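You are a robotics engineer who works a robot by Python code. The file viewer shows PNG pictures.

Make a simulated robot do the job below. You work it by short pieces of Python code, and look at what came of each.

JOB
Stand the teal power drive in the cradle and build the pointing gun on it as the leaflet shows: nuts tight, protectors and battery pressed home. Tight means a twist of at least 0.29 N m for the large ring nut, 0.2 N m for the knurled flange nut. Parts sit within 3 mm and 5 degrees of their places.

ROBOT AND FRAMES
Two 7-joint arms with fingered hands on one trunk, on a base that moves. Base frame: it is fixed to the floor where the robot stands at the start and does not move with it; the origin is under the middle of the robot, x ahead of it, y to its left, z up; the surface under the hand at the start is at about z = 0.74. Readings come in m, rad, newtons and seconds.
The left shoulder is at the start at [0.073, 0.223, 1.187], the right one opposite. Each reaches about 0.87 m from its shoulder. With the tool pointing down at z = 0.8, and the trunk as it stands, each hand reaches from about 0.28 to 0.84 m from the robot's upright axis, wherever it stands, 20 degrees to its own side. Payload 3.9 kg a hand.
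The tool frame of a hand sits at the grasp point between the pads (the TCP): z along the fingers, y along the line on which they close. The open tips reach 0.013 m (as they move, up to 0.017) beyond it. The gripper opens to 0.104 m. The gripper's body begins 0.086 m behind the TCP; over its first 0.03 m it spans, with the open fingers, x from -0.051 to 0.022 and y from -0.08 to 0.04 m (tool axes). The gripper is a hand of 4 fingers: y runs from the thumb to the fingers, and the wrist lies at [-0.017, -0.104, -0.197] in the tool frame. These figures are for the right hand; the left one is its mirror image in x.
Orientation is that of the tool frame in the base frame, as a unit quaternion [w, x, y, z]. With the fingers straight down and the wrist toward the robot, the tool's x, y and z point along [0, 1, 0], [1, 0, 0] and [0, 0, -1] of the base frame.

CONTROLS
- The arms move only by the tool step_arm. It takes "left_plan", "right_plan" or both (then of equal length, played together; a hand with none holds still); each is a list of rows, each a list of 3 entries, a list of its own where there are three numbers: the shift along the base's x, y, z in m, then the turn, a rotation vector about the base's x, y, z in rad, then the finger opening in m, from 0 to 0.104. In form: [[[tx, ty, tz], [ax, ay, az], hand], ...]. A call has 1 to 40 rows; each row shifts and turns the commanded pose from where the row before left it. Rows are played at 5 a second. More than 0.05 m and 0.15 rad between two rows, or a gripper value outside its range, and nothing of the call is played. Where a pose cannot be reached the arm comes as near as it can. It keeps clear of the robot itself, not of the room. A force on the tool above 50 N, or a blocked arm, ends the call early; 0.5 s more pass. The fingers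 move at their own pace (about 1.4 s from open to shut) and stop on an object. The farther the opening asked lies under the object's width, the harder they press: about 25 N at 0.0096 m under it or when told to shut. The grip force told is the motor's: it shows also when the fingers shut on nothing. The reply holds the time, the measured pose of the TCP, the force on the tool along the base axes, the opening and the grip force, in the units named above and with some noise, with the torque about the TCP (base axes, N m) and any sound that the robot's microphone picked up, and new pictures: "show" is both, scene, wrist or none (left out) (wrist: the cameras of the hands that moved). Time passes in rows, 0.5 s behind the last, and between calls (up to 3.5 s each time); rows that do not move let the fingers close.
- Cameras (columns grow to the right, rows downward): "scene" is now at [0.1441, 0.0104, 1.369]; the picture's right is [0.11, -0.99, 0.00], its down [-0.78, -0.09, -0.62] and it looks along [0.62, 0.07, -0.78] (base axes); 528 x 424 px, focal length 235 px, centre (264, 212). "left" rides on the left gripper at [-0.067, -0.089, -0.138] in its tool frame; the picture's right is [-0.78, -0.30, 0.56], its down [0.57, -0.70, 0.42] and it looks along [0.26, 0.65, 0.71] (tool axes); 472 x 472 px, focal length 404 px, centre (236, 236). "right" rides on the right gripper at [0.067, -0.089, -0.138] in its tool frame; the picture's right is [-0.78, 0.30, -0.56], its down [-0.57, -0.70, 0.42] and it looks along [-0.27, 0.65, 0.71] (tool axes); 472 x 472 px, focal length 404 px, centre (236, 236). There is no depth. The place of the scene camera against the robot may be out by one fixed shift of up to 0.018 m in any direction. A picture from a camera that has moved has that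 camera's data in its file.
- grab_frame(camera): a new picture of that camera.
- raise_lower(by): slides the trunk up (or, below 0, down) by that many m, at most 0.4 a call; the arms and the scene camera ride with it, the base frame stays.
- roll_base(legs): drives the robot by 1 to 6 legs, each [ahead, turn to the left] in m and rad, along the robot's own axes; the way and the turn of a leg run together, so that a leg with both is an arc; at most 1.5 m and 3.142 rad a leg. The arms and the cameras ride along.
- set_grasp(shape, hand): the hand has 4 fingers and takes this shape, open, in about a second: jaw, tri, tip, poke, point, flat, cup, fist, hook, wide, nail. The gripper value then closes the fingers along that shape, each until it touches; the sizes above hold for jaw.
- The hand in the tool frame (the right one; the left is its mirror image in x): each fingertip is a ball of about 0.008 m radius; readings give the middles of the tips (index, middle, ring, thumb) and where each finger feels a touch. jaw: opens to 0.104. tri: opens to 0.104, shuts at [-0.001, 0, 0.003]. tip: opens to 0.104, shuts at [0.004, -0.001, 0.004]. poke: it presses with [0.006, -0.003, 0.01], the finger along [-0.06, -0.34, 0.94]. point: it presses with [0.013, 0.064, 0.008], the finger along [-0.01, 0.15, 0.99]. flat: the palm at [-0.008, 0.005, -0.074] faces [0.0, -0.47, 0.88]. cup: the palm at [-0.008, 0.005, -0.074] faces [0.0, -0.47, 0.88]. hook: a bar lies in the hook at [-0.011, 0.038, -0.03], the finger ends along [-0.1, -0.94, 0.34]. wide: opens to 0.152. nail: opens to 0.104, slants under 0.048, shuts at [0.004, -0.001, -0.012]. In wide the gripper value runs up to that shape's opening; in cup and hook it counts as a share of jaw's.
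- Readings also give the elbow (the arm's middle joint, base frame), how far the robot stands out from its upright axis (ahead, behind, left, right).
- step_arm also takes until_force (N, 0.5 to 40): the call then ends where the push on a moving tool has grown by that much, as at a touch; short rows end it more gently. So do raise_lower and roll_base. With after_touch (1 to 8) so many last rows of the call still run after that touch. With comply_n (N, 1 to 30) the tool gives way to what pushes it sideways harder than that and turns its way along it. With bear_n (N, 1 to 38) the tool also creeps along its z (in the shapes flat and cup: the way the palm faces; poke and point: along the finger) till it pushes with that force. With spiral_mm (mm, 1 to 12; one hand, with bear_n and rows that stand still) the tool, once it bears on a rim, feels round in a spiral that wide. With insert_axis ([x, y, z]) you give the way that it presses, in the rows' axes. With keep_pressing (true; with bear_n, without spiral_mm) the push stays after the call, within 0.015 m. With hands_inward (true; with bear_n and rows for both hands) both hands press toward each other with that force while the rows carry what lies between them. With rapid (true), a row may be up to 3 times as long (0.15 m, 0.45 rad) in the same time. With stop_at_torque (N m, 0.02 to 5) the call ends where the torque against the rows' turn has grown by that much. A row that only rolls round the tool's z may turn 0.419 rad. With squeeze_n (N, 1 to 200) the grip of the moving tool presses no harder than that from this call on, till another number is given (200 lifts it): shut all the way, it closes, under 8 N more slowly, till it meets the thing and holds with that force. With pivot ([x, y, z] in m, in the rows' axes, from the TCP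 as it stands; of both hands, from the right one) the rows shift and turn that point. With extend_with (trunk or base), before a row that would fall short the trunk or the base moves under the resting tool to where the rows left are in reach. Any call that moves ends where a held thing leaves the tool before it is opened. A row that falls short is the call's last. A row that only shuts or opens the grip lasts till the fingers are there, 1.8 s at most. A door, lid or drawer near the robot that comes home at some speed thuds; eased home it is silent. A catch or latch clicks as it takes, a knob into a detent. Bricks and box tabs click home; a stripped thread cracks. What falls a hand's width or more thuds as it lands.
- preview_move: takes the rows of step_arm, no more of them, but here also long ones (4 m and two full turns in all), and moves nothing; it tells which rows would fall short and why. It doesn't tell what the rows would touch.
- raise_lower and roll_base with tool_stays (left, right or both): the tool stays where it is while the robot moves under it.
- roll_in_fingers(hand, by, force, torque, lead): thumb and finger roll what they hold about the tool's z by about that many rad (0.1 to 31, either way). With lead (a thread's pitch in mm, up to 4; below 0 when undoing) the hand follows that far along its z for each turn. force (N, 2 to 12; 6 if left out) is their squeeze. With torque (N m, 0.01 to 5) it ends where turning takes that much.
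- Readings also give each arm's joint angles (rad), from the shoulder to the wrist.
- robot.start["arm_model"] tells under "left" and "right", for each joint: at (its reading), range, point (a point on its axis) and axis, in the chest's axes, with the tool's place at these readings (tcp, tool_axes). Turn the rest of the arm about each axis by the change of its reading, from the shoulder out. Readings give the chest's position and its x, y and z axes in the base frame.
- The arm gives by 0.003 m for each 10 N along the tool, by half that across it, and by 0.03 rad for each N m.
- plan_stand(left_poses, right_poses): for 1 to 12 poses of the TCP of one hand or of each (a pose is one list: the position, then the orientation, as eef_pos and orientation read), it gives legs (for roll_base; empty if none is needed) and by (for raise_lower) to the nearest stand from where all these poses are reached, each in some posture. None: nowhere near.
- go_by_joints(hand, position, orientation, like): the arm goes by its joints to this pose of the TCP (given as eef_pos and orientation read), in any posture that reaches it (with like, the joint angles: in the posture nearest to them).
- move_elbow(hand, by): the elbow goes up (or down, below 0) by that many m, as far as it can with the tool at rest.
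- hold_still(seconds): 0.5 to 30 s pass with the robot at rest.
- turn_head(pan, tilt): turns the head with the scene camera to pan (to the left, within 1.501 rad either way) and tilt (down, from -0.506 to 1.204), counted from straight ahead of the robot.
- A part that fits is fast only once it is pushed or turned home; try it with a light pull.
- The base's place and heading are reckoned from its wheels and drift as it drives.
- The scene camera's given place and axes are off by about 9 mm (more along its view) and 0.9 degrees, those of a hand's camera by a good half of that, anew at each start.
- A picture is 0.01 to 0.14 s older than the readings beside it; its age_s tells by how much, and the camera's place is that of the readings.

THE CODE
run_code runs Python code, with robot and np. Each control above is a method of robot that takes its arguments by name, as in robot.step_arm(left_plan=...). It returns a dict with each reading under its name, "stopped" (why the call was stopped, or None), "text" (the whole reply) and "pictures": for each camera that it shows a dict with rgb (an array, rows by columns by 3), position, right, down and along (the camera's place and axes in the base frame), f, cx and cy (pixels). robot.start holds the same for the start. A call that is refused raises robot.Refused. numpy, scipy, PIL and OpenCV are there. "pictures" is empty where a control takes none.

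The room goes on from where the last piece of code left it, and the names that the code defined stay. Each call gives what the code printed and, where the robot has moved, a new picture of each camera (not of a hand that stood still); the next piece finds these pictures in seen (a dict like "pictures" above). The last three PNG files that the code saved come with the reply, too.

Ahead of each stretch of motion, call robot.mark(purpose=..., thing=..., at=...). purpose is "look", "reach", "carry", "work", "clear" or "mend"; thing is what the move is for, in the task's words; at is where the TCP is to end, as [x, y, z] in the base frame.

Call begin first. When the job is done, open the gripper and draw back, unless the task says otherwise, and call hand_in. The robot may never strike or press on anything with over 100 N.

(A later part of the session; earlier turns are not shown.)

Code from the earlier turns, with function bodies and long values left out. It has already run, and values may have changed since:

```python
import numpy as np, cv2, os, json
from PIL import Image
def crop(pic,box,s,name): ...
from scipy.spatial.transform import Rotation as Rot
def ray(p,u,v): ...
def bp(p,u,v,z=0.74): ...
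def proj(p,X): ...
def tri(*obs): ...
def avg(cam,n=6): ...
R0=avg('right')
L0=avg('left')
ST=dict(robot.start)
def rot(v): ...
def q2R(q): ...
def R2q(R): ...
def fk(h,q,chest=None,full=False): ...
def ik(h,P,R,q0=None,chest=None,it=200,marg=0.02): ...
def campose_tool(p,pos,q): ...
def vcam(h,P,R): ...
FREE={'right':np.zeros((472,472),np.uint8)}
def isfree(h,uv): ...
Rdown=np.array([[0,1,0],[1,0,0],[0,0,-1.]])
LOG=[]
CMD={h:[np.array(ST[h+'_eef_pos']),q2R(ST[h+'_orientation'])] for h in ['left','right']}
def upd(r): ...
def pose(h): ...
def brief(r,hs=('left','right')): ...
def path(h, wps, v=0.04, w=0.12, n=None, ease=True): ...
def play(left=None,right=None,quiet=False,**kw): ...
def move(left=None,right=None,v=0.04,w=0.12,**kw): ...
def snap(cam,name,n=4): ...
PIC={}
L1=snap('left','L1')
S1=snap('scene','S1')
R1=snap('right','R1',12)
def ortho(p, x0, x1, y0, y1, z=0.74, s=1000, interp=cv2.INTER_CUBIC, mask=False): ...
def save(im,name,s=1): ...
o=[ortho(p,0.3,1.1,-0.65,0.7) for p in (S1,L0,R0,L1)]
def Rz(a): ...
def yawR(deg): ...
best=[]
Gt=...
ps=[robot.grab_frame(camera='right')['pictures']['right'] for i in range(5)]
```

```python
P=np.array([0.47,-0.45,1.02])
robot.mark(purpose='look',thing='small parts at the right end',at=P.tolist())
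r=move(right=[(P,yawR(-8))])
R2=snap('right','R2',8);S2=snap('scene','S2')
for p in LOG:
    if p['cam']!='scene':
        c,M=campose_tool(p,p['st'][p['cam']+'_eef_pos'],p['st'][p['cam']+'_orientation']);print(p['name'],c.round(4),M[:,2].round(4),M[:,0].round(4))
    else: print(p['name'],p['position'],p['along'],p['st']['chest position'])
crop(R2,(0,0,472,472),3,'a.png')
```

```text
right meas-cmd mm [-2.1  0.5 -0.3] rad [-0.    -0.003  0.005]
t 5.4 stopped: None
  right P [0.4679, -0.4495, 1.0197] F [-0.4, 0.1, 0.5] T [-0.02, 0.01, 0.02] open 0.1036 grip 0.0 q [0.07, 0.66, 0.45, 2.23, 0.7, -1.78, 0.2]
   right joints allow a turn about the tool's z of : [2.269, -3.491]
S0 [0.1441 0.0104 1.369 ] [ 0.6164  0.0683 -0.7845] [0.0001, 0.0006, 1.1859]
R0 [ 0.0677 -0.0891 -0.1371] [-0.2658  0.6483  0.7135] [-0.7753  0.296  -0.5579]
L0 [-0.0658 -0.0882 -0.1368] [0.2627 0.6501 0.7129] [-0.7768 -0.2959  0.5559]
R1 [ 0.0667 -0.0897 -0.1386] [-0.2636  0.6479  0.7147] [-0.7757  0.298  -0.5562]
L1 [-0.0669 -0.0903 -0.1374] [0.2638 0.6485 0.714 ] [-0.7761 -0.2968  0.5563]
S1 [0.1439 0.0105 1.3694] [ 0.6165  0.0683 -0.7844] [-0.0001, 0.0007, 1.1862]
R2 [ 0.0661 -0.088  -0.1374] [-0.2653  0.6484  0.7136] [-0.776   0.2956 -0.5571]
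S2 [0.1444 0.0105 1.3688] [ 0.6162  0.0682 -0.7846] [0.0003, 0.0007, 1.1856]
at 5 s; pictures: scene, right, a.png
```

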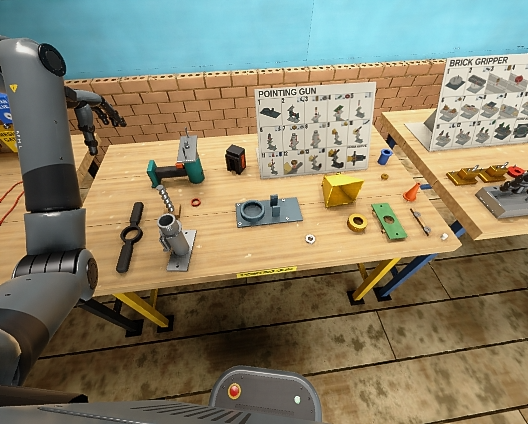

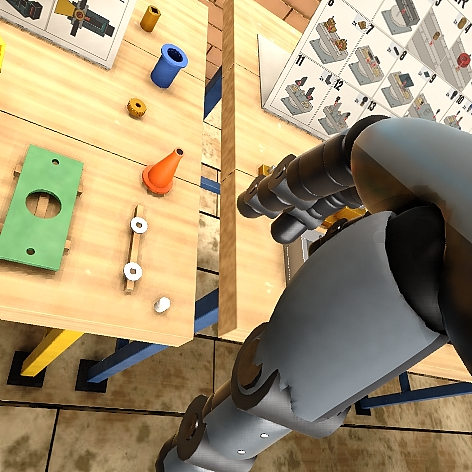

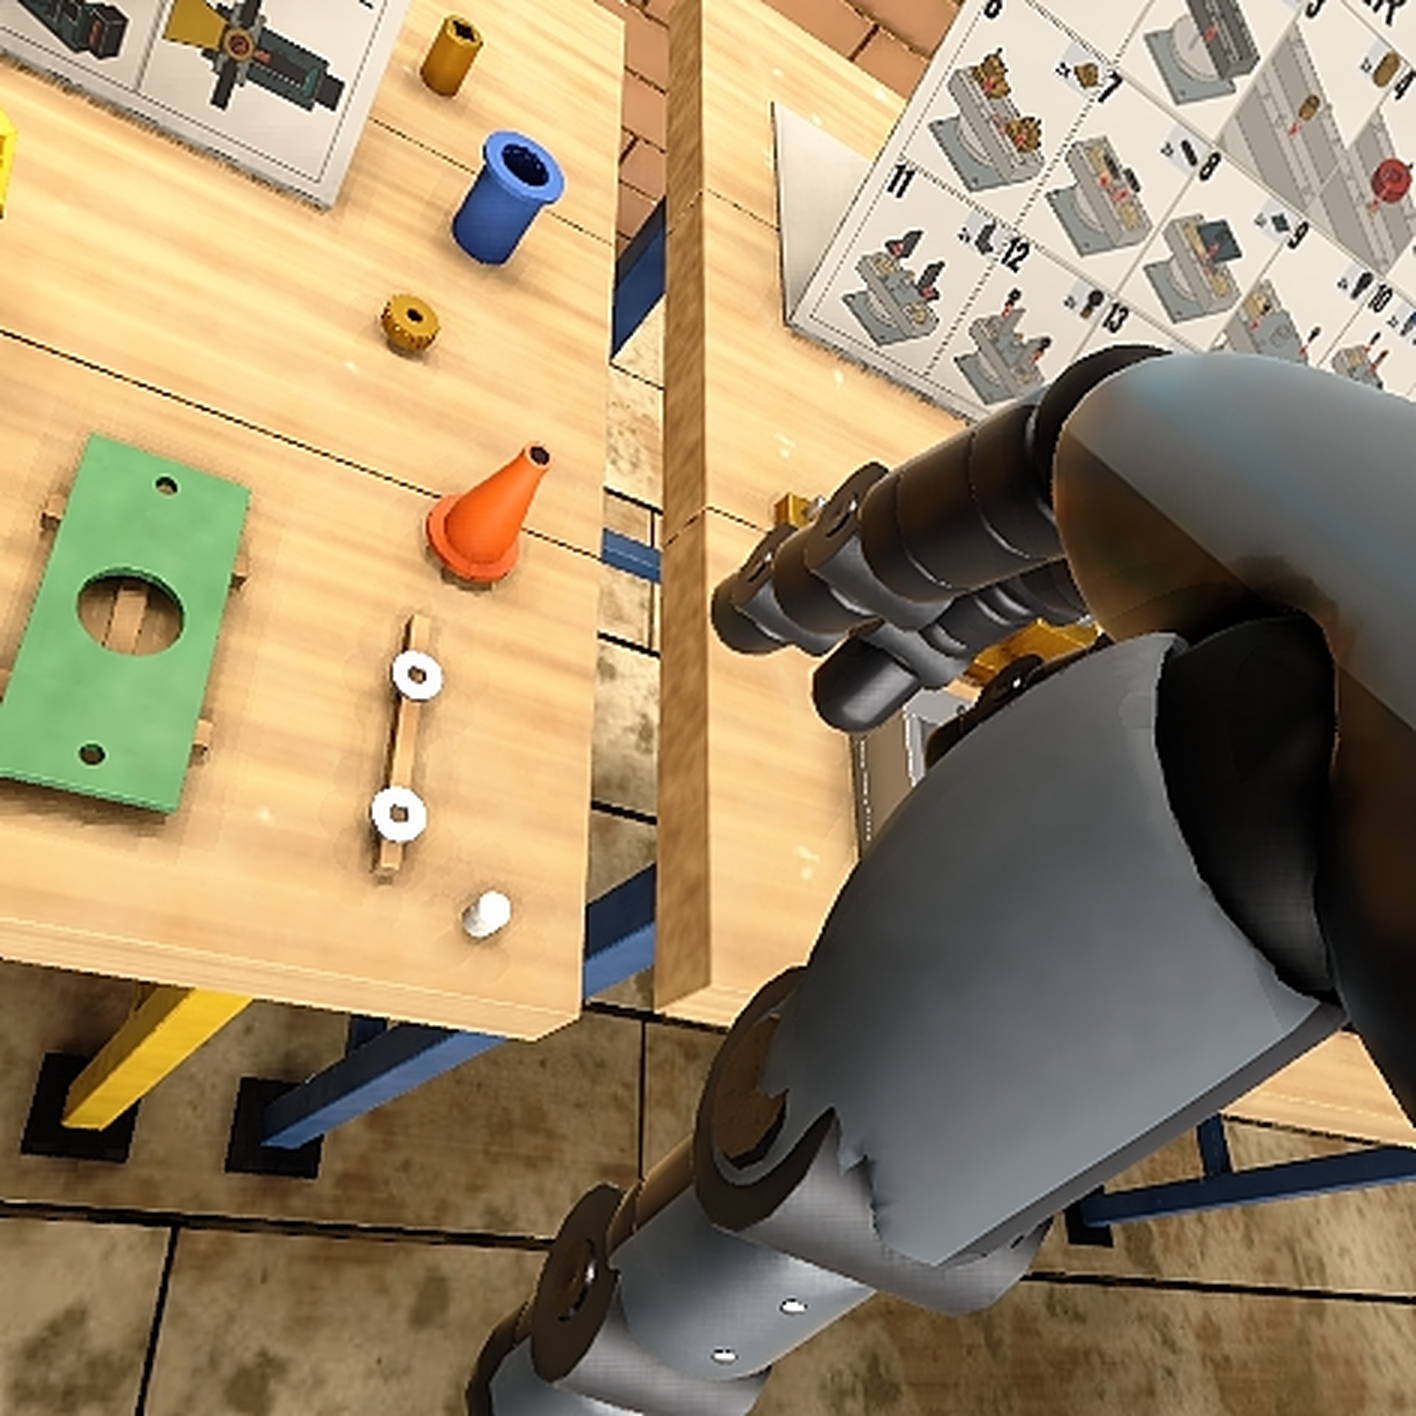

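```python
crop(L1,(372,0,472,100),8,'a.png');crop(S2,(90,125,270,285),7,'b.png');crop(L0,(200,20,340,140),7,'c.png')
for n,(u,v) in dict(coupling=(441/3,85/3),sleeve=(483/3,243/3),nut=(408/3,335/3),nozzle=(472/3,550/3),w1=(417/3,675/3),w2=(399/3,813/3),cap=(480/3,925/3),cornerFR=(580/3,1018/3),cornerBR=(625/3,20/3)).items():
    X=bp(R2,u,v);print(n,X.round(3),'uw',round(X[0]*0.972+X[1]*0.235,3),round(-X[0]*0.235+X[1]*0.972,3))
```

```text
coupling [ 1.042 -0.324  0.74 ] uw 0.937 -0.56
sleeve [ 0.946 -0.384  0.74 ] uw 0.829 -0.596
nut [ 0.853 -0.375  0.74 ] uw 0.741 -0.565
nozzle [ 0.756 -0.444  0.74 ] uw 0.631 -0.609
w1 [ 0.682 -0.444  0.74 ] uw 0.558 -0.592
w2 [ 0.621 -0.459  0.74 ] uw 0.495 -0.592
cap [ 0.593 -0.504  0.74 ] uw 0.458 -0.629
cornerFR [ 0.575 -0.555  0.74 ] uw 0.429 -0.675
cornerBR [ 1.237 -0.394  0.74 ] uw 1.11 -0.674
at 5 s; pictures: a.png, b.png, c.png
```

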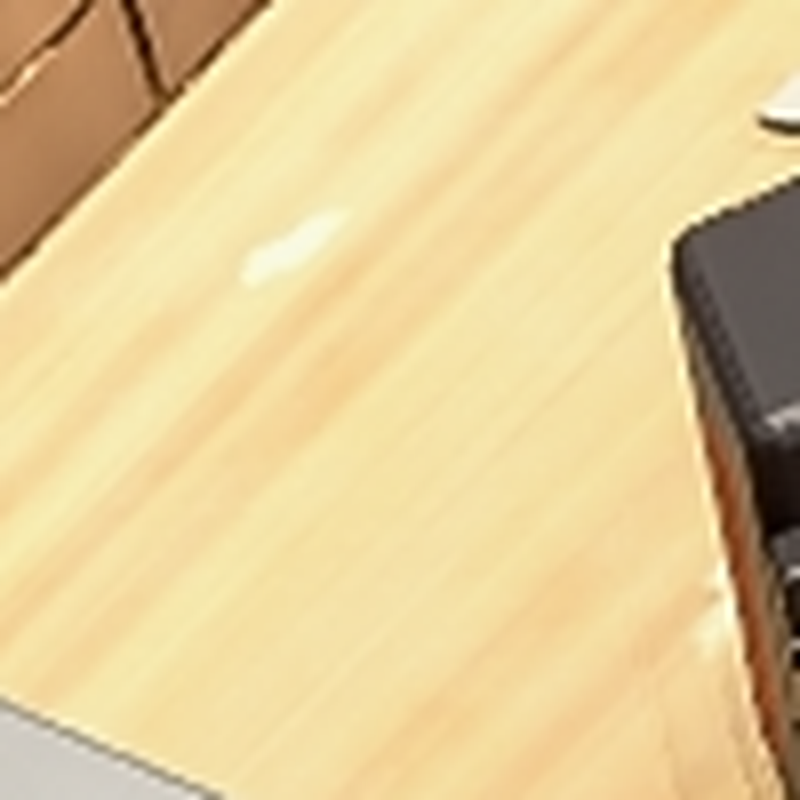

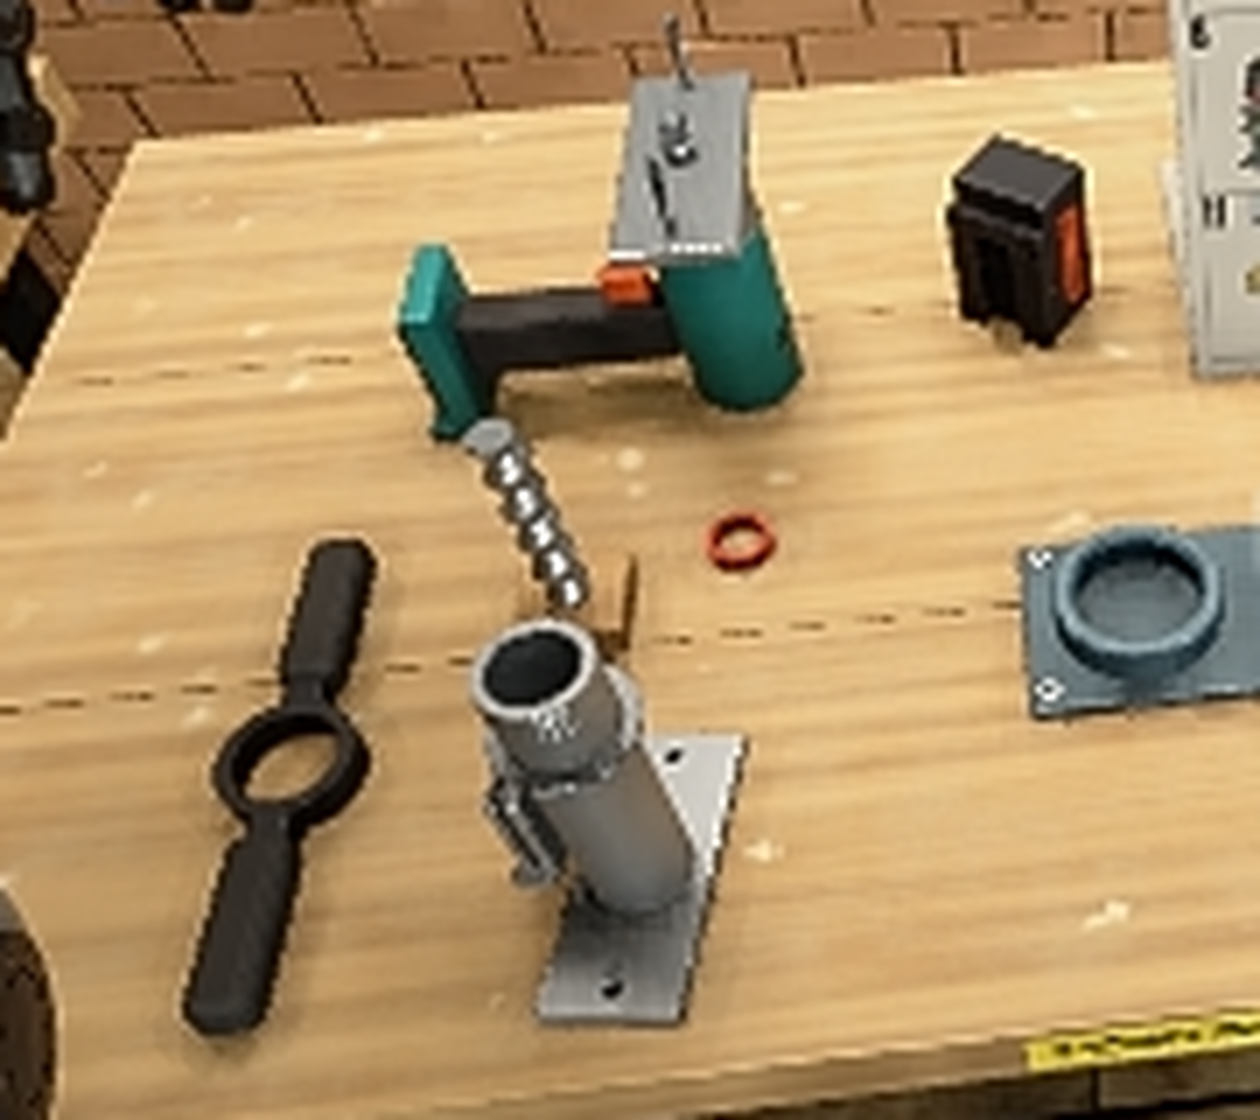

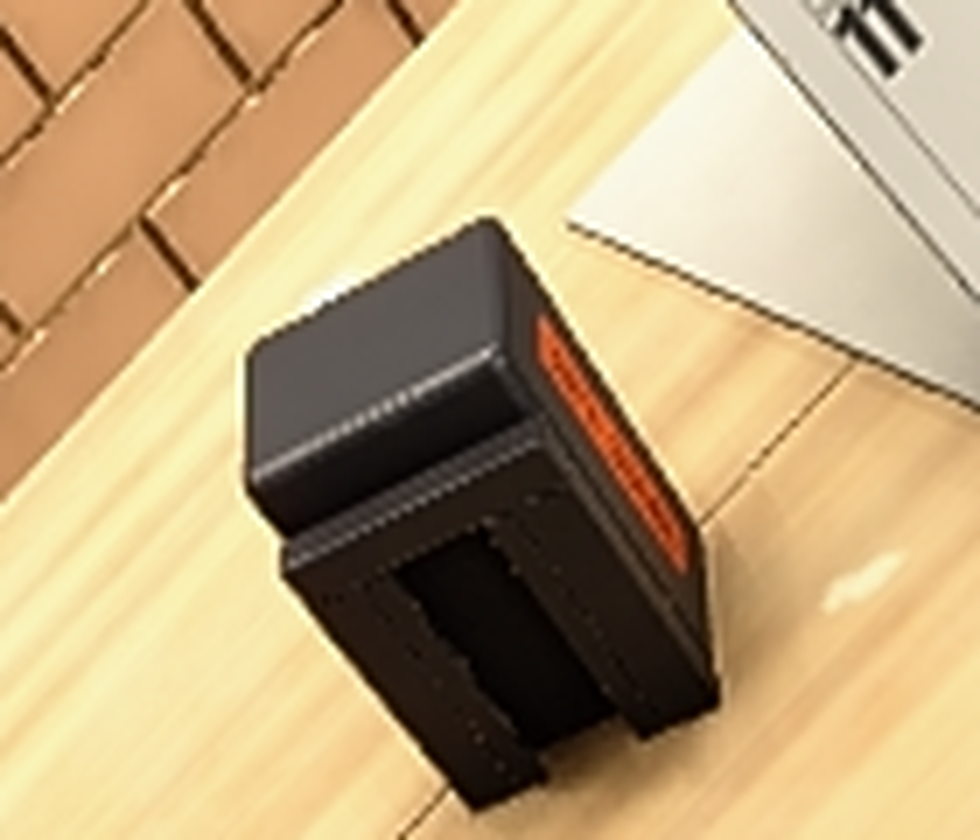

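```python
TH=0.238
def T2B(u,w,z): return np.array([u*np.cos(TH)-w*np.sin(TH),u*np.sin(TH)+w*np.cos(TH),z])
def B2T(X): return np.array([X[0]*np.cos(TH)+X[1]*np.sin(TH),-X[0]*np.sin(TH)+X[1]*np.cos(TH),X[2]])
def yawT(d): return Rz(np.radians(d)+TH)@Rdown
SEED=[[0.3,0.5,0.0,1.8,0.4,-1.6,0.3],[0.8,1.0,-0.8,1.6,0.6,-1.0,1.5],[0.6,0.3,0.3,1.2,0.0,-1.5,-1.2],[1.0,1.2,-1.2,1.5,1.0,-1.2,-1.5]]
def iks(h,P,R,chest):
    b=None
    for s in SEED:
        q,a,c=ik(h,P,R,s,chest,it=60,marg=0.06)
        e=a+0.3*c
        if b is None or e<b[0]: b=(e,q)
        if e<1e-3: break
    return b
KP=[('drvP','left',0.84,0.14,0.9,90),('drvD','left',0.645,-0.053,0.93,-90),('bear','right',0.51,-0.216,0.745,60),('coup','right',0.937,-0.56,0.77,0),
('gask','right',0.55,-0.49,0.75,90),('gaskD','right',0.645,-0.053,0.92,90),('wash','right',0.5,-0.59,0.75,90),('washM','right',0.5,-0.59,0.75,-90),('nearR','right',0.598,-0.053,0.93,-90),('nearL','left',0.598,-0.053,0.93,90),('far','right',0.692,-0.053,0.93,90),
('bar','left',0.6,0.34,0.75,-90),('barD','left',0.645,-0.053,1.08,-90),('barrel','left',0.52,0.18,0.88,0),('barrelD','left',0.645,-0.053,1.17,0),('noz','right',0.645,-0.053,1.16,45),('sleeve','right',0.83,-0.6,0.78,0),('batt','left',0.86,-0.01,0.82,45)]
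for (su,sw,hd) in [(0.2,-0.25,0),(0.2,-0.2,-0.1),(0.2,-0.15,-0.2),(0.17,-0.04,0)]:
    print('stand',su,sw,hd)
    out=[]
    for n,h,u,w,z,yw in KP:
        ok=''
        for dz in(-0.15,-0.05,0.05,0.15,0.25):
            e,q=iks(h,T2B(u,w,z),yawT(yw),(T2B(su,sw,1.186+dz),Rz(TH+hd)))
            ok+='#' if e<2e-3 else '.'
        out.append(n+':'+ok)
    print(' '.join(out))
```

```text
stand 0.2 -0.25 0
drvP:##### drvD:##### bear:##### coup:###.. gask:##### gaskD:##### wash:##### washM:##### nearR:##... nearL:#..## far:##### bar:##... barD:##### barrel:..### barrelD:##..# noz:##### sleeve:####. batt:####.
stand 0.2 -0.2 -0.1
drvP:##### drvD:##### bear:##### coup:##... gask:##### gaskD:##### wash:##### washM:##### nearR:##... nearL:#.### far:##### bar:###.. barD:##### barrel:..### barrelD:#...# noz:##### sleeve:####. batt:#####
stand 0.2 -0.15 -0.2
drvP:##### drvD:##### bear:##### coup:#.... gask:##### gaskD:##### wash:####. washM:##### nearR:##... nearL:##### far:##### bar:####. barD:##### barrel:..### barrelD:#...# noz:##### sleeve:###.. batt:#####
stand 0.17 -0.04 0
drvP:####. drvD:##### bear:.#### coup:..... gask:####. gaskD:##### wash:####. washM:##### nearR:##..# nearL:##..# far:##### bar:####. barD:##### barrel:...## barrelD:##### noz:##### sleeve:##... batt:###..
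at 5 s; pictures: none, as the robot has not moved
```

```python
from scipy.optimize import least_squares
def sim(legs,x=0,y=0,h=0):
    tr=[]
    for a,t in legs:
        for i in range(50):
            h+=t/100;x+=a/50*np.cos(h);y+=a/50*np.sin(h);h+=t/100;tr.append((x,y,h))
    return np.array(tr)
x0,y0,h0=ST['robot x, y, heading'];tg=T2B(0.195,-0.25,0)
f=lambda p:sim([[0.03,p[0]],[p[1],0],[0.04,TH-p[0]]],x0,y0,h0)[-1,:2]-tg[:2]
s=least_squares(f,[-0.7,0.25]).x;legs=[[0.03,float(s[0])],[float(s[1]),0.0],[0.04,float(TH-s[0])]];print(legs)
tr=sim(legs,x0,y0,h0)
for nm,p in(('L',[0.68,0.48]),('R',[0.53,-0.49])):
    w=np.array([B2T([x+p[0]*np.cos(h)-p[1]*np.sin(h),y+p[0]*np.sin(h)+p[1]*np.cos(h),0]) for x,y,h in tr]);print(nm,w[:,0].max(),w[-1])
robot.mark(purpose='reach',thing='power drive',at=T2B(0.805,0.2,1.17).tolist())
r=upd(robot.raise_lower(by=0.15));brief(r)
S3=snap('scene','S3')
r=upd(robot.roll_base(legs=legs));print(r['text'])
for h in CMD: CMD[h]=list(pose(h))
S4=snap('scene','S4',8);L4=snap('left','L4');R4=snap('right','R4')
crop(S4,(0,60,528,380),2.8,'a.png')
```

```text
[[0.03, -0.7524435897984609], [0.2558445523060535, 0.0], [0.04, 0.9904435897984609]]
L 1.004728186722581 [0.875 0.23  0.   ]
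R 0.7249999999996513 [ 0.725 -0.74   0.   ]
t 7.8 stopped: None
  left P [0.6107, 0.4502, 1.1681] F [-0.2, 0.6, 0.6] T [-0.02, 0.02, 0.01] open 0.1039 grip 0.1 q [0.58, 0.49, 0.36, 1.66, 0.44, -1.72, -0.13]
  right P [0.469, -0.4483, 1.1698] F [0.7, -1.1, -1.0] T [-0.01, -0.01, 0.02] open 0.1036 grip 0.1 q [0.07, 0.66, 0.45, 2.23, 0.7, -1.78, 0.21]
clock: 14.6
left_eef_pos: [0.7441, 0.3809, 1.1676]
left_orientation: [0.0, 0.619, 0.785, 0.001]
left_contact_force: [0.1, 0.1, 0.3]
left_wrist_torque: [-0.01, 0.02, 0.02]
left_opening: 0.1039
left_gripper_force: 0.1
left_shape: jaw
left_fingertips: [[-0.0117, 0.0588, 0.0029], [0.0112, 0.0601, 0.0043], [0.035, 0.0603, -0.0006], [-0.0001, -0.0608, 0.0016]]
left_joint angles: [0.574, 0.49, 0.365, 1.667, 0.44, -1.721, -0.127]
left_elbow: [0.4223, 0.2025, 1.1481]
right_eef_pos: [0.8175, -0.5275, 1.1693]
right_orientation: [0.002, 0.67, 0.742, -0.002]
right_contact_force: [-0.3, 0.2, 0.3]
right_wrist_torque: [0.04, 0.0, -0.02]
right_opening: 0.1036
right_gripper_force: 0.0
right_shape: jaw
right_fingertips: [[0.0119, 0.0584, 0.0028], [-0.0104, 0.0601, 0.0039], [-0.0351, 0.0604, -0.0001], [-0.0002, -0.0604, 0.0006]]
right_joint angles: [0.07, 0.66, 0.449, 2.225, 0.696, -1.775, 0.208]
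right_elbow: [0.464, -0.5704, 1.119]
trunk travel left (down, up): [-0.79, 0.15]
robot x, y, heading: [0.2568, -0.2024, 0.239]
stands out: [0.688, 0.235, 0.505, 0.504]
chest position: [0.2568, -0.2001, 1.3371]
chest axes: [[0.9722, 0.2341, -0.0006], [-0.2341, 0.9722, -0.0002], [0.0005, 0.0004, 1.0]]
head pan, tilt: [0.11, 0.902]
at 15 s; pictures: scene, right, left, a.png
```

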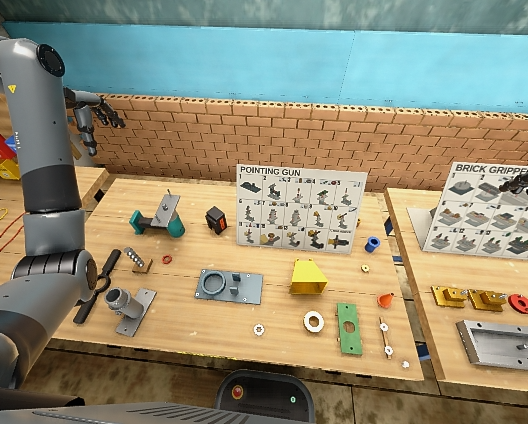

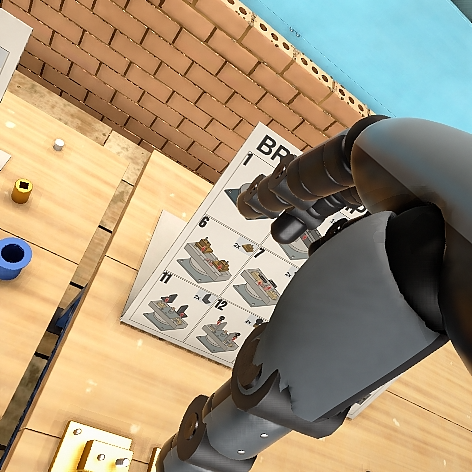

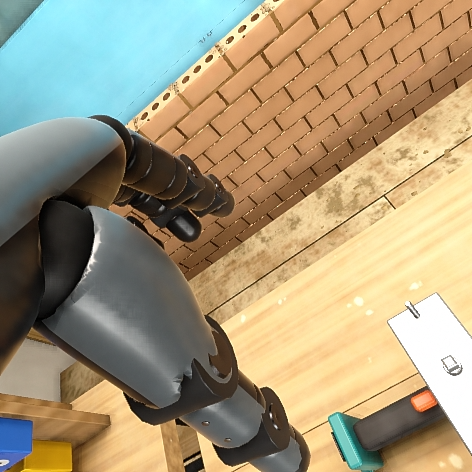

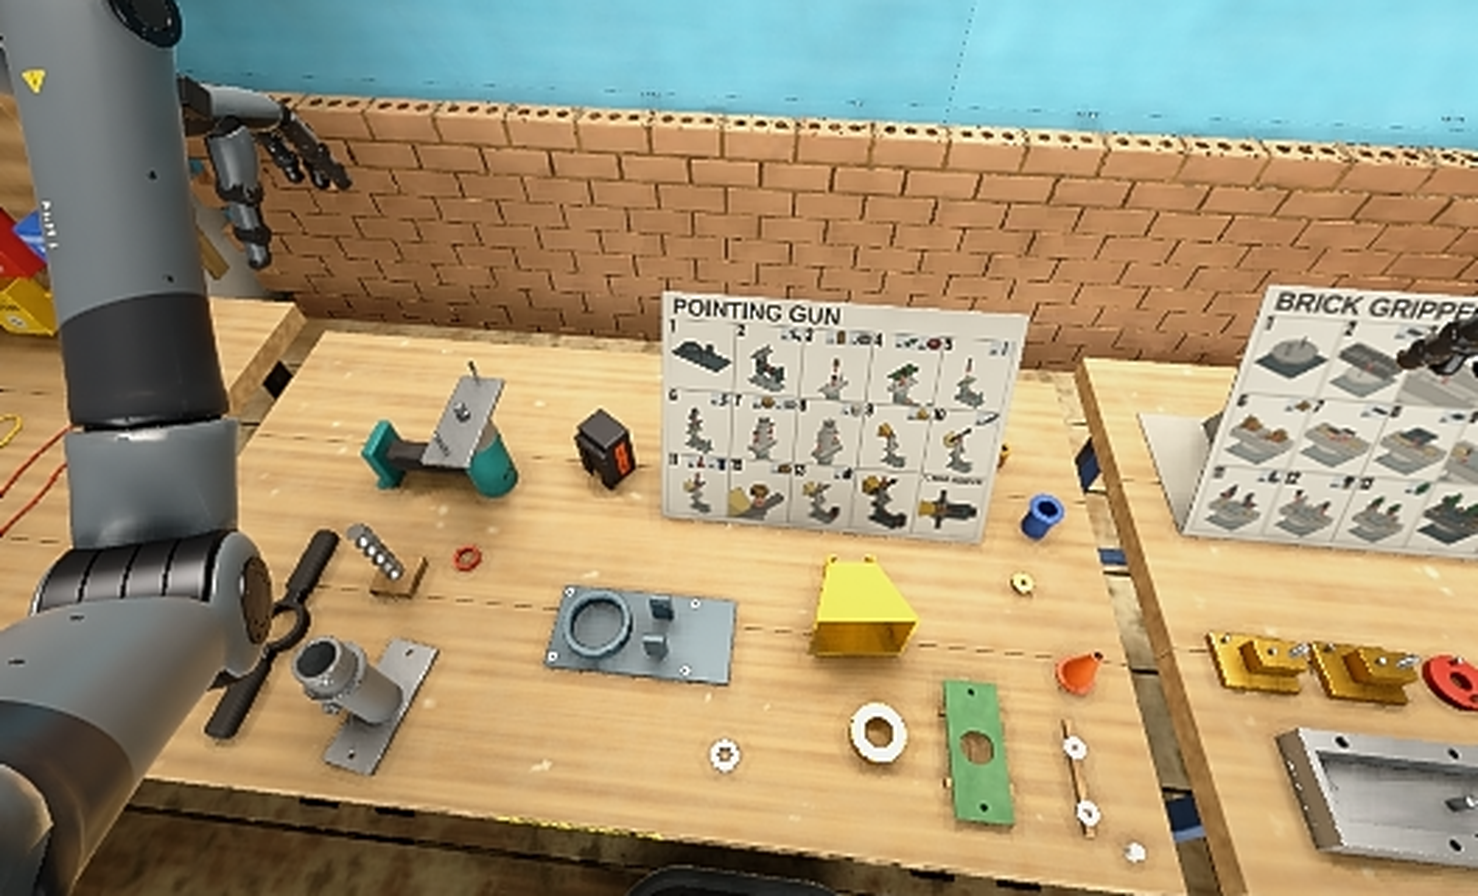

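```python
crop(R4,(0,0,200,300),5,'a.png');crop(S3,(90,130,500,330),3.6,'b.png')
for n,(u,v) in dict(cap2=(58,148),coup=(20,198),sleeve=(10,272),foot=(10,155),corner=(112,135)).items(): print(n,B2T(bp(R4,u,v)).round(3))
```

```text
cap2 [ 1.044 -0.557  0.74 ]
coup [ 0.929 -0.554  0.74 ]
sleeve [ 0.822 -0.596  0.74 ]
foot [ 0.987 -0.51   0.74 ]
corner [ 1.131 -0.617  0.74 ]
at 15 s; pictures: a.png, b.png
```

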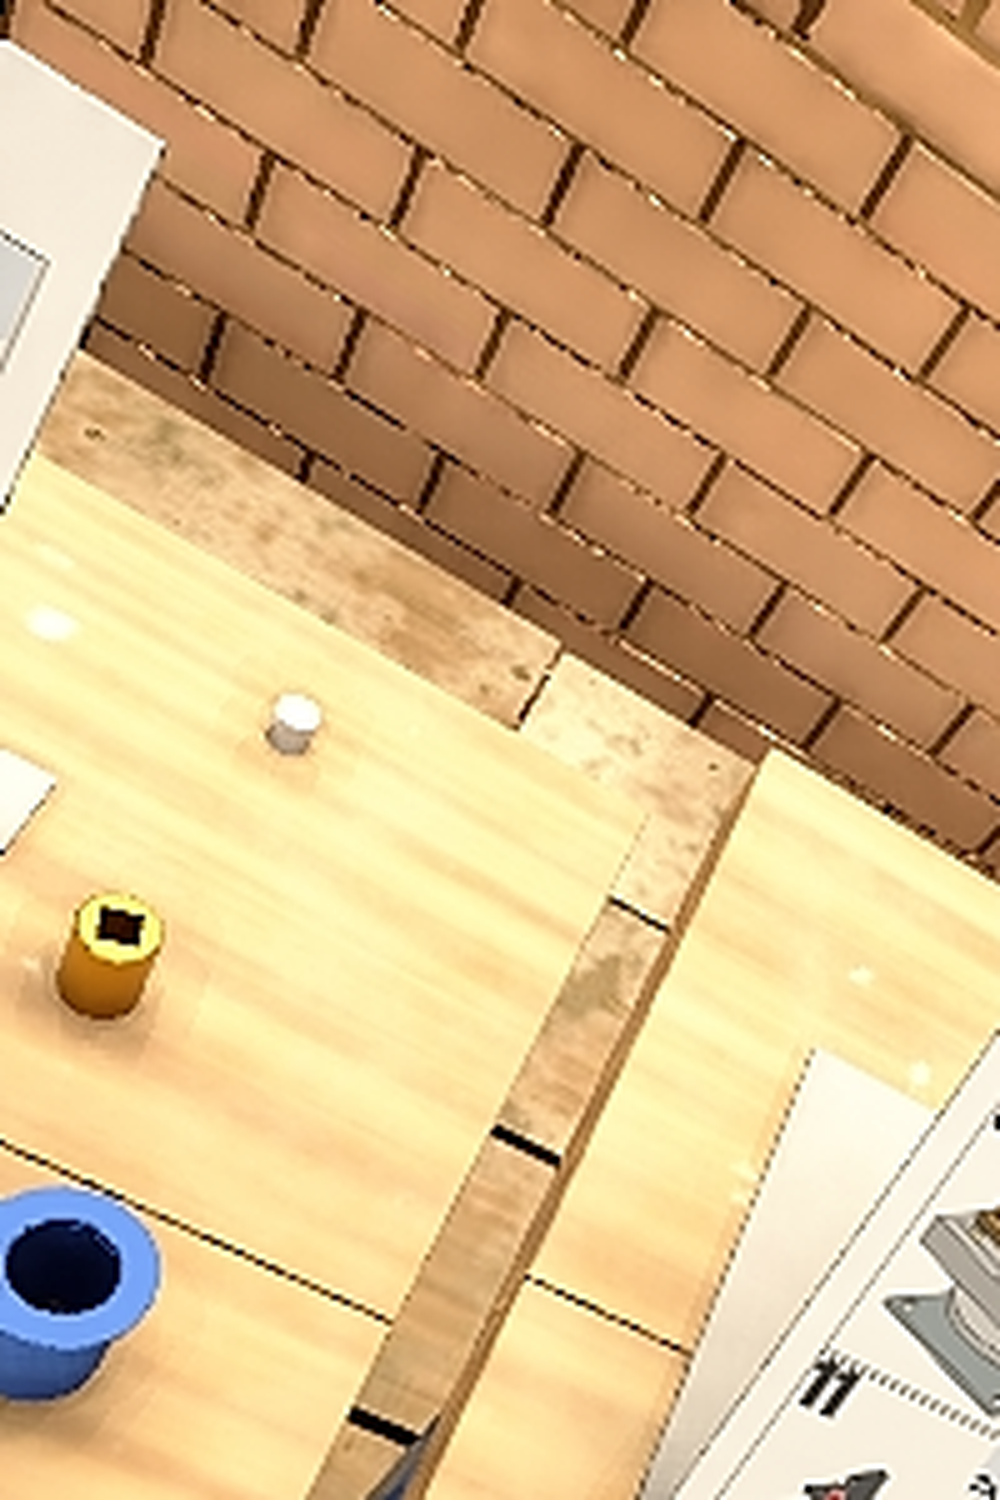

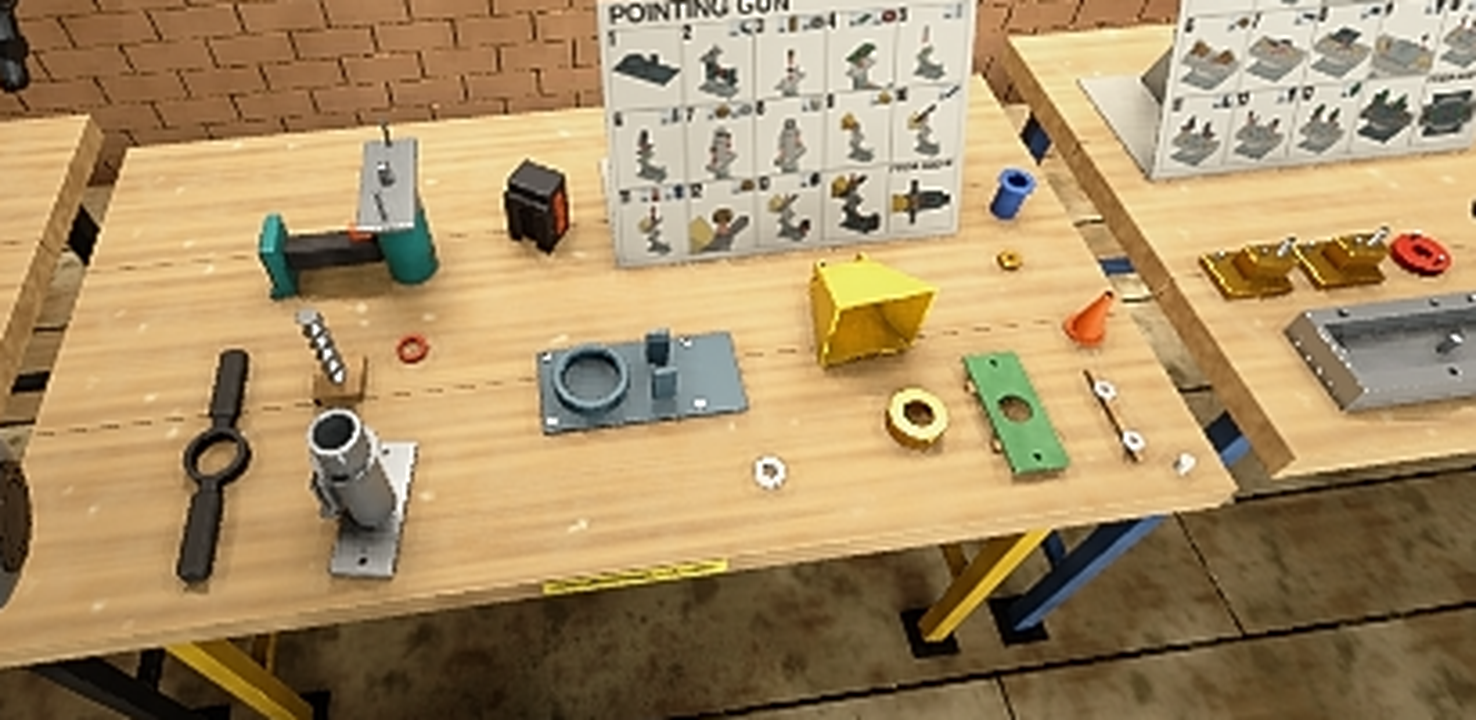

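```python
def fkS(h,st): return fk(h,st[h+'_joint angles'],(st['chest position'],np.array(st['chest axes']).T))
for p in LOG:
    if p['cam']!='scene':
        h=p['cam'];P,R=fkS(h,p['st'])
        c=R.T@(p['position']-P);M=R.T@np.c_[p['right'],p['down'],p['along']]
        print(p['name'],'cam in FK tool',c.round(4),M[:,2].round(4),'| eef-FK',((p['st'][h+'_eef_pos']-P)*1000).round(1),(Rot.from_matrix(q2R(p['st'][h+'_orientation'])@R.T).as_rotvec()*1000).round(1))
for i in range(4):
    r=upd(robot.hold_still(seconds=0.5));p=robot.grab_frame(camera='left')['pictures']['left']
    print(r['clock'],r['left_eef_pos'],r['left_orientation'],fkS('left',r)[0].round(4),p['position'],p['along'],r['chest position'],r['left_joint angles'])
```

```text
R0 cam in FK tool [ 0.0667 -0.0893 -0.1389] [-0.2657  0.6485  0.7133] | eef-FK [-0.1 -0.9  1.8] [ 1.4 -0.8 -1.3]
L0 cam in FK tool [-0.0669 -0.0885 -0.1387] [0.2641 0.6493 0.7131] | eef-FK [-0.4 -0.9  2. ] [1.1 0.7 1. ]
R1 cam in FK tool [ 0.0667 -0.0885 -0.1392] [-0.2657  0.6483  0.7136] | eef-FK [ 1.1 -1.   0.2] [-2.2  0.3 -1. ]
L1 cam in FK tool [-0.0678 -0.0895 -0.139 ] [0.2656 0.6468 0.7148] | eef-FK [ 0.5 -0.6  1.4] [1.8 2.1 0.8]
R2 cam in FK tool [ 0.0655 -0.0877 -0.1392] [-0.2663  0.6479  0.7137] | eef-FK [ 0.  -0.7  1.7] [ 0.4 -0.  -2. ]
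L4 cam in FK tool [-0.0663 -0.0871 -0.1382] [0.266  0.6484 0.7134] | eef-FK [-0.2  1.  -0.5] [ 4.  -1.1 -0.8]
R4 cam in FK tool [ 0.0675 -0.0895 -0.1381] [-0.2631  0.6495  0.7135] | eef-FK [-0.   0.5  0.2] [-2.1 -0.1  2. ]
15.1 [0.7439, 0.3806, 1.168] [0.0, 0.619, 0.785, 0.001] [0.7438 0.3803 1.1689] [0.6749 0.295  1.3068] [ 0.5684  0.4089 -0.714 ] [0.2565, -0.2005, 1.3371] [0.574, 0.492, 0.365, 1.667, 0.44, -1.721, -0.127]
15.6 [0.7437, 0.3807, 1.1681] [0.0, 0.619, 0.785, 0.001] [0.7435 0.3802 1.169 ] [0.6746 0.295  1.3068] [ 0.5683  0.4091 -0.7139] [0.2563, -0.2006, 1.3371] [0.574, 0.492, 0.365, 1.667, 0.44, -1.721, -0.127]
16.1 [0.7436, 0.3807, 1.1681] [0.0, 0.619, 0.785, 0.001] [0.7435 0.3803 1.169 ] [0.6736 0.2936 1.307 ] [ 0.5683  0.4097 -0.7136] [0.2563, -0.2006, 1.3371] [0.574, 0.492, 0.365, 1.667, 0.44, -1.721, -0.127]
16.6 [0.7436, 0.3808, 1.168] [0.0, 0.619, 0.785, 0.001] [0.7435 0.3803 1.169 ] [0.6736 0.2936 1.307 ] [ 0.5683  0.4096 -0.7136] [0.2563, -0.2006, 1.3371] [0.574, 0.492, 0.365, 1.667, 0.44, -1.721, -0.127]
at 17 s; pictures: scene
```

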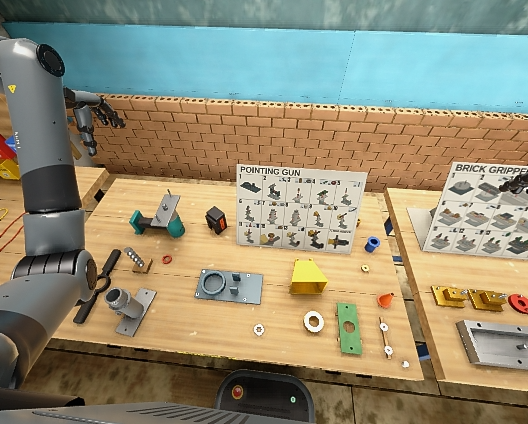

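```python
NOMC={'right':np.array([0.0667,-0.0886,-0.1386]),'left':np.array([-0.0667,-0.0886,-0.1386])}
def orth(M):
    U,_,V=np.linalg.svd(M);return U@V
NOMR={'right':orth(np.c_[[-0.7758,0.2963,-0.5568],[-0.5724,-0.7010,0.4254],[-0.2650,0.6485,0.7135]])}
NOMR['left']=orth(np.c_[[-0.7758,-0.2963,0.5568],[0.5724,-0.7010,0.4254],[0.2650,0.6485,0.7135]])
def fused(h,st,p=None):
    Ps=[np.array(st[h+'_eef_pos']),fkS(h,st)[0]];Rs=[q2R(st[h+'_orientation']),fkS(h,st)[1]];w=[1,0.6]
    if p is not None:
        M=orth(np.c_[p['right'],p['down'],p['along']]);R=M@NOMR[h].T;Rs.append(R);w.append(1)
    R=Rot.from_matrix(np.array(Rs)).mean(weights=[1,1,1][:len(Rs)]).as_matrix()
    if p is not None: Ps.append(np.array(p['position'])-R@NOMC[h])
    return np.average(Ps,0,weights=w),R
STAND=1
CAL={'left':np.zeros(6),'right':np.zeros(6),'scene':np.zeros(6),'st0':np.zeros(3),'zt':0.74}
def prep(p,stand):
    p['stand']=stand;p['d']=np.zeros(6)
    if p['cam']=='scene': p['c0']=np.array(p['position']);p['M0']=orth(np.c_[p['right'],p['down'],p['along']])
    else:
        h=p['cam'];P,R=fused(h,p['st'],p);p['tP']=P;p['tR']=R;p['c0']=P+R@NOMC[h];p['M0']=R@NOMR[h]
def camof(p,cal,d):
    k=cal[p['cam']]+d;c=p['c0']+p['M0']@k[:3];M=p['M0']@rot(k[3:])
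    s=cal.get('st%d'%p['stand'])
    if s is not None:
        Rr=Rz(s[2]);c=Rr@(c-PIV)+PIV+[s[0],s[1],0];M=Rr@M
    return c,M
PIV=np.array([0.6,0,0])
def apply(p):
    c,M=camof(p,CAL,p['d']);p['position']=c;p['right'],p['down'],p['along']=M.T
PIC['R1']=R1;LOG[:]=[PIC[p['name']] for p in LOG]
for p in LOG: prep(p,1 if p['name'].endswith('4') else 0);apply(p)
def snap(cam,name,n=4):
    p=avg(cam,n);p['cam']=cam;p['name']=name;p['st']=dict(ST);prep(p,STAND);apply(p);LOG.append(p);PIC[name]=p;return p
def plane_view(p,O,ea,eb,a0,a1,b0,b1,s):
    H=int(round((b1-b0)*s));Wd=int(round((a1-a0)*s))
    a=a0+(np.arange(Wd)+0.5)/s;b=b0+(np.arange(H)+0.5)/s
    Aa,Bb=np.meshgrid(a,b);Pw=O+Aa.reshape(-1,1)*ea+Bb.reshape(-1,1)*eb
    uv=proj(p,Pw);zz=(Pw-p['position'])@p['along'];uv[zz<=0]=-1000
    m=(uv-0.5).reshape(H,Wd,2).astype(np.float32)
    im=cv2.remap(p['rgb'],m[...,0],m[...,1],cv2.INTER_CUBIC)
    ok=(isfree(p['cam'],uv) if p['cam'] in FREE else ((uv>0).all(1)&(uv[:,0]<527)&(uv[:,1]<423))).reshape(H,Wd)
    return im,ok
EU=T2B(1,0,0);EW=T2B(0,1,0);EZ=np.array([0,0,1.])
def top(p,u,w,z,half=0.03,s=10000):
    return plane_view(p,T2B(u,w,z),-EW,-EU,-half,half,-half,half,s)[0]
def tablemap(p,z=0.74,s=1000): return plane_view(p,T2B(0,0,z),-EW,-EU,-0.55,0.7,-1.13,-0.4,s)
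ims=[tablemap(PIC[n])[0] for n in('S4','L0','L1','L4','R0','R2')]
save(np.vstack([np.hstack(ims[0:2]),np.hstack(ims[2:4]),np.hstack(ims[4:6])]),'a.png',0.75)
```

```text
at 17 s; pictures: a.png
```

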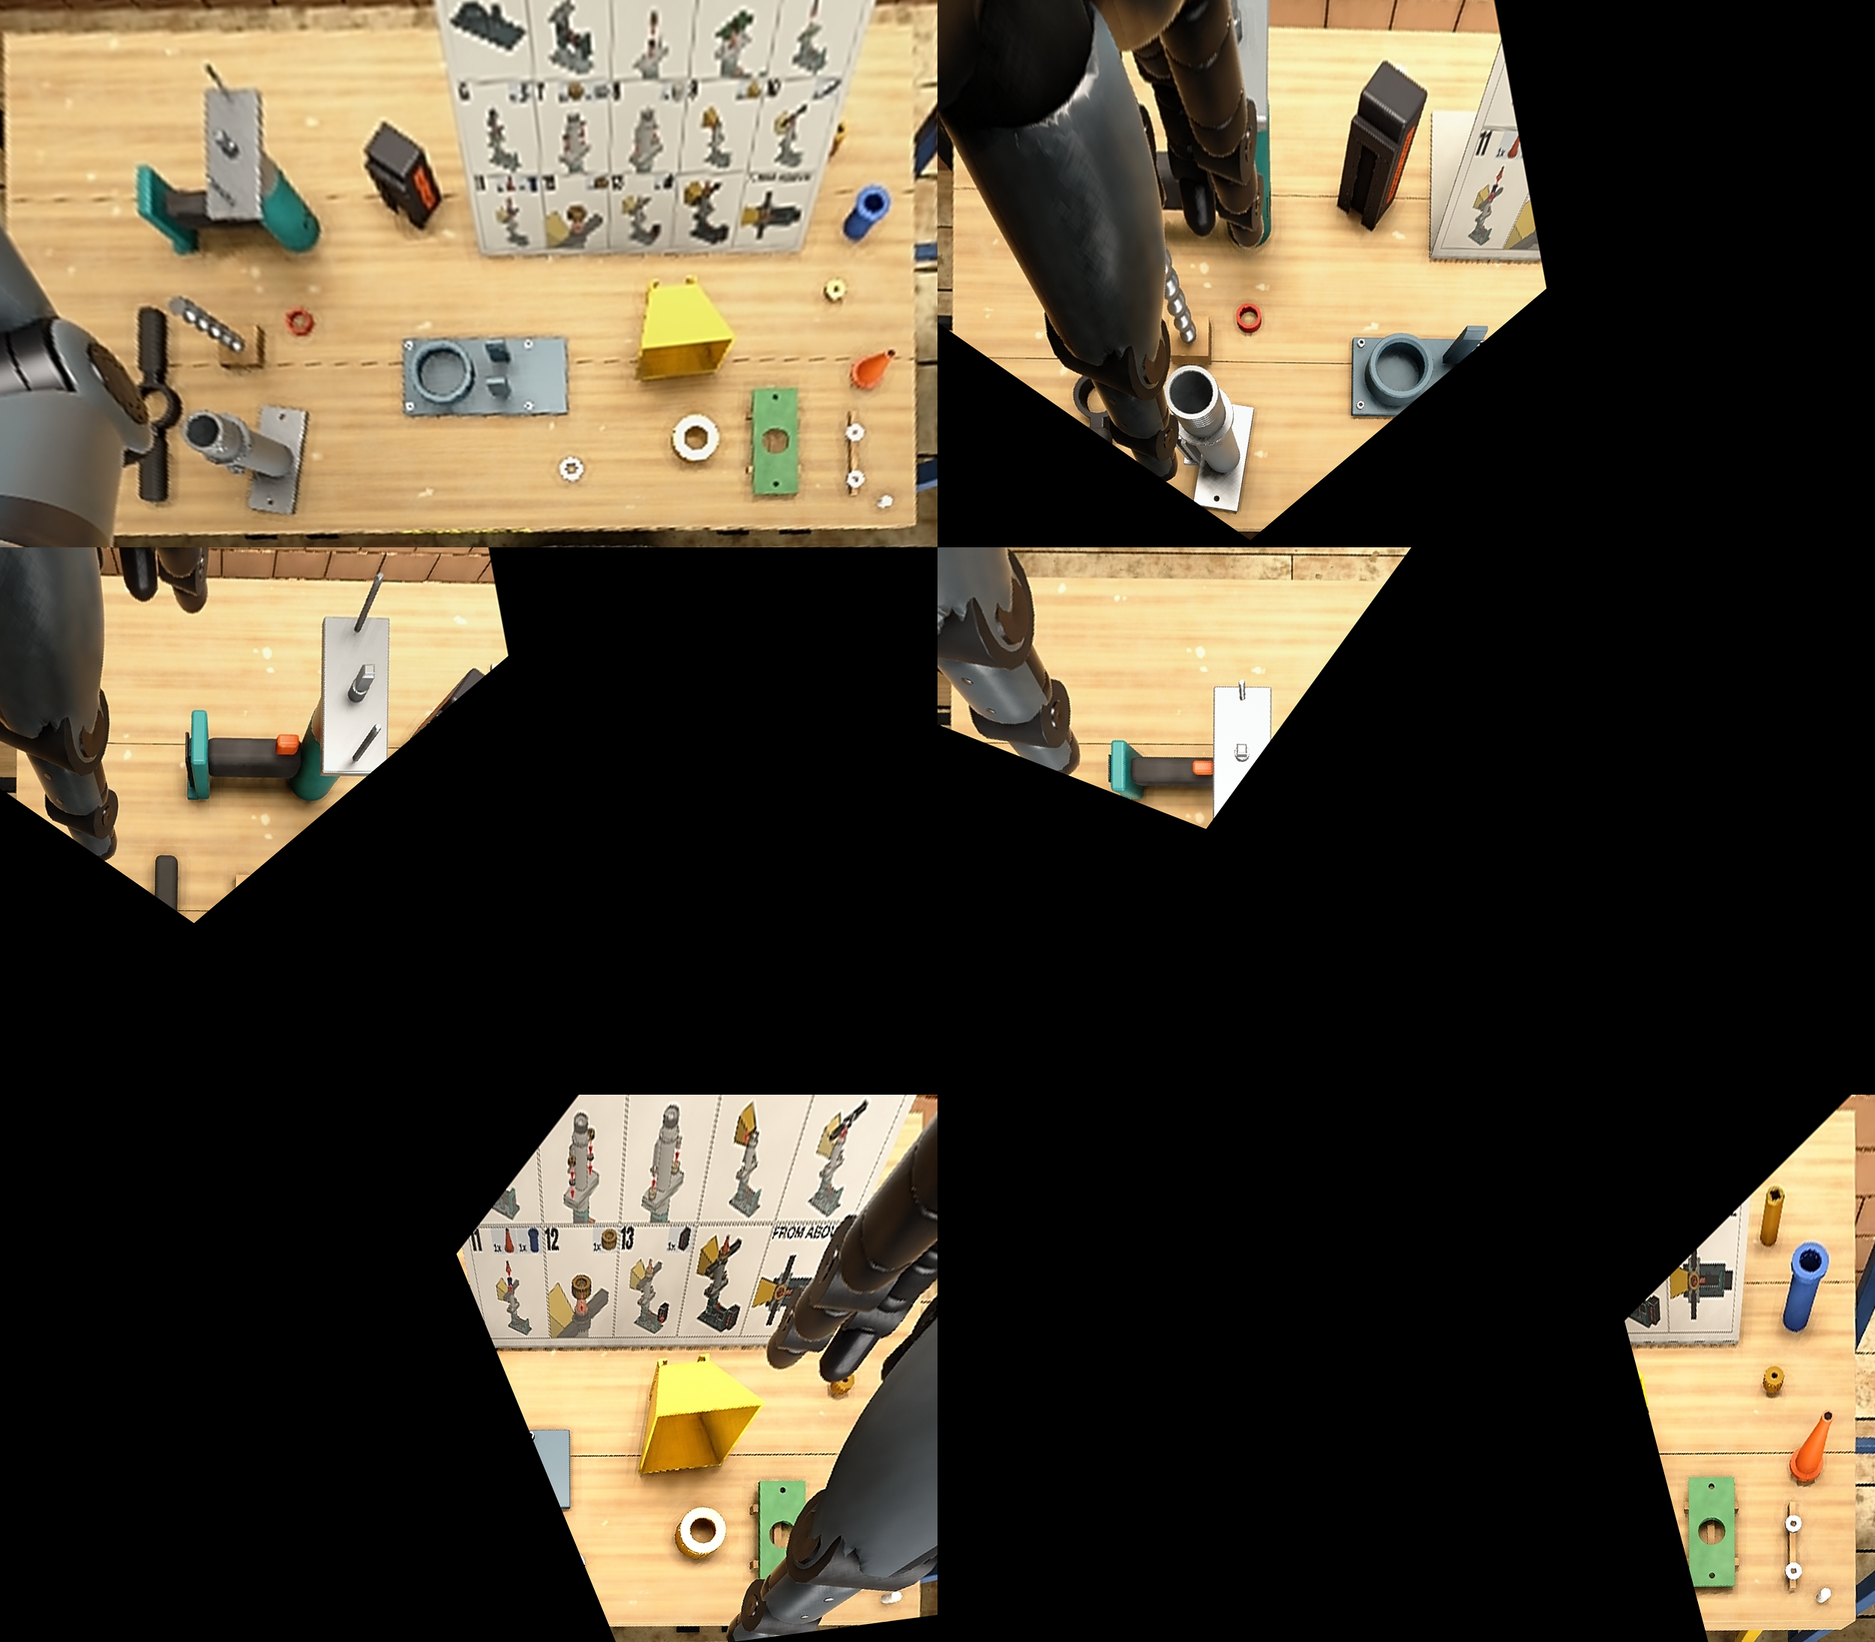

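```python
def pv(left=None,right=None,v=0.04,w=0.12):
    a={}
    pl={h:path(h,x,v,w) for h,x in(('left',left),('right',right)) if x is not None};N=max(len(x) for x in pl.values())
    for h,x in(('left',left),('right',right)):
        if x is not None:a[h+'_plan']=path(h,x,v,w,n=N)
    r=robot.preview_move(**a);print('preview',N,'rows:',r['text'].split('\n')[0][:600]);return r
def where(h):
    P,R=pose(h);y=R[:,1];print(h,'T',B2T(P).round(4),'yaw',round(np.degrees(np.arctan2(y[1],y[0])-TH),1),'z-axis',B2T(R[:,2]).round(3))
Lw=[(T2B(0.822,0.142,1.0),yawT(90))];Rw=[(T2B(0.54,-0.42,1.02),yawT(40)),(T2B(0.505,-0.23,0.89),yawT(85))]
pr=pv(Lw,Rw)
if pr['text'].startswith('every'):
    robot.mark(purpose='reach',thing='power drive',at=T2B(0.822,0.142,0.895).tolist())
    r=move(Lw,Rw)
    L5=snap('left','L5');R5=snap('right','R5');S5=snap('scene','S5')
    crop(L5,(0,0,472,472),2.5,'a.png');crop(R5,(0,0,472,472),2.5,'b.png')
```

```text
preview 17 rows: right hand would fall short: row 5, 6, 7, 8, 9, 10, 11, 12, 13, 14, 15, 16, 17 (row 5: joint 4, 6 at its end (1 is at the shoulder); short by 0.036 m and 0.087 rad; another posture of the arm reaches the last pose; with extend_with the robot looks for a place from which the rows are in reach)
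at 17 s; pictures: scene
```

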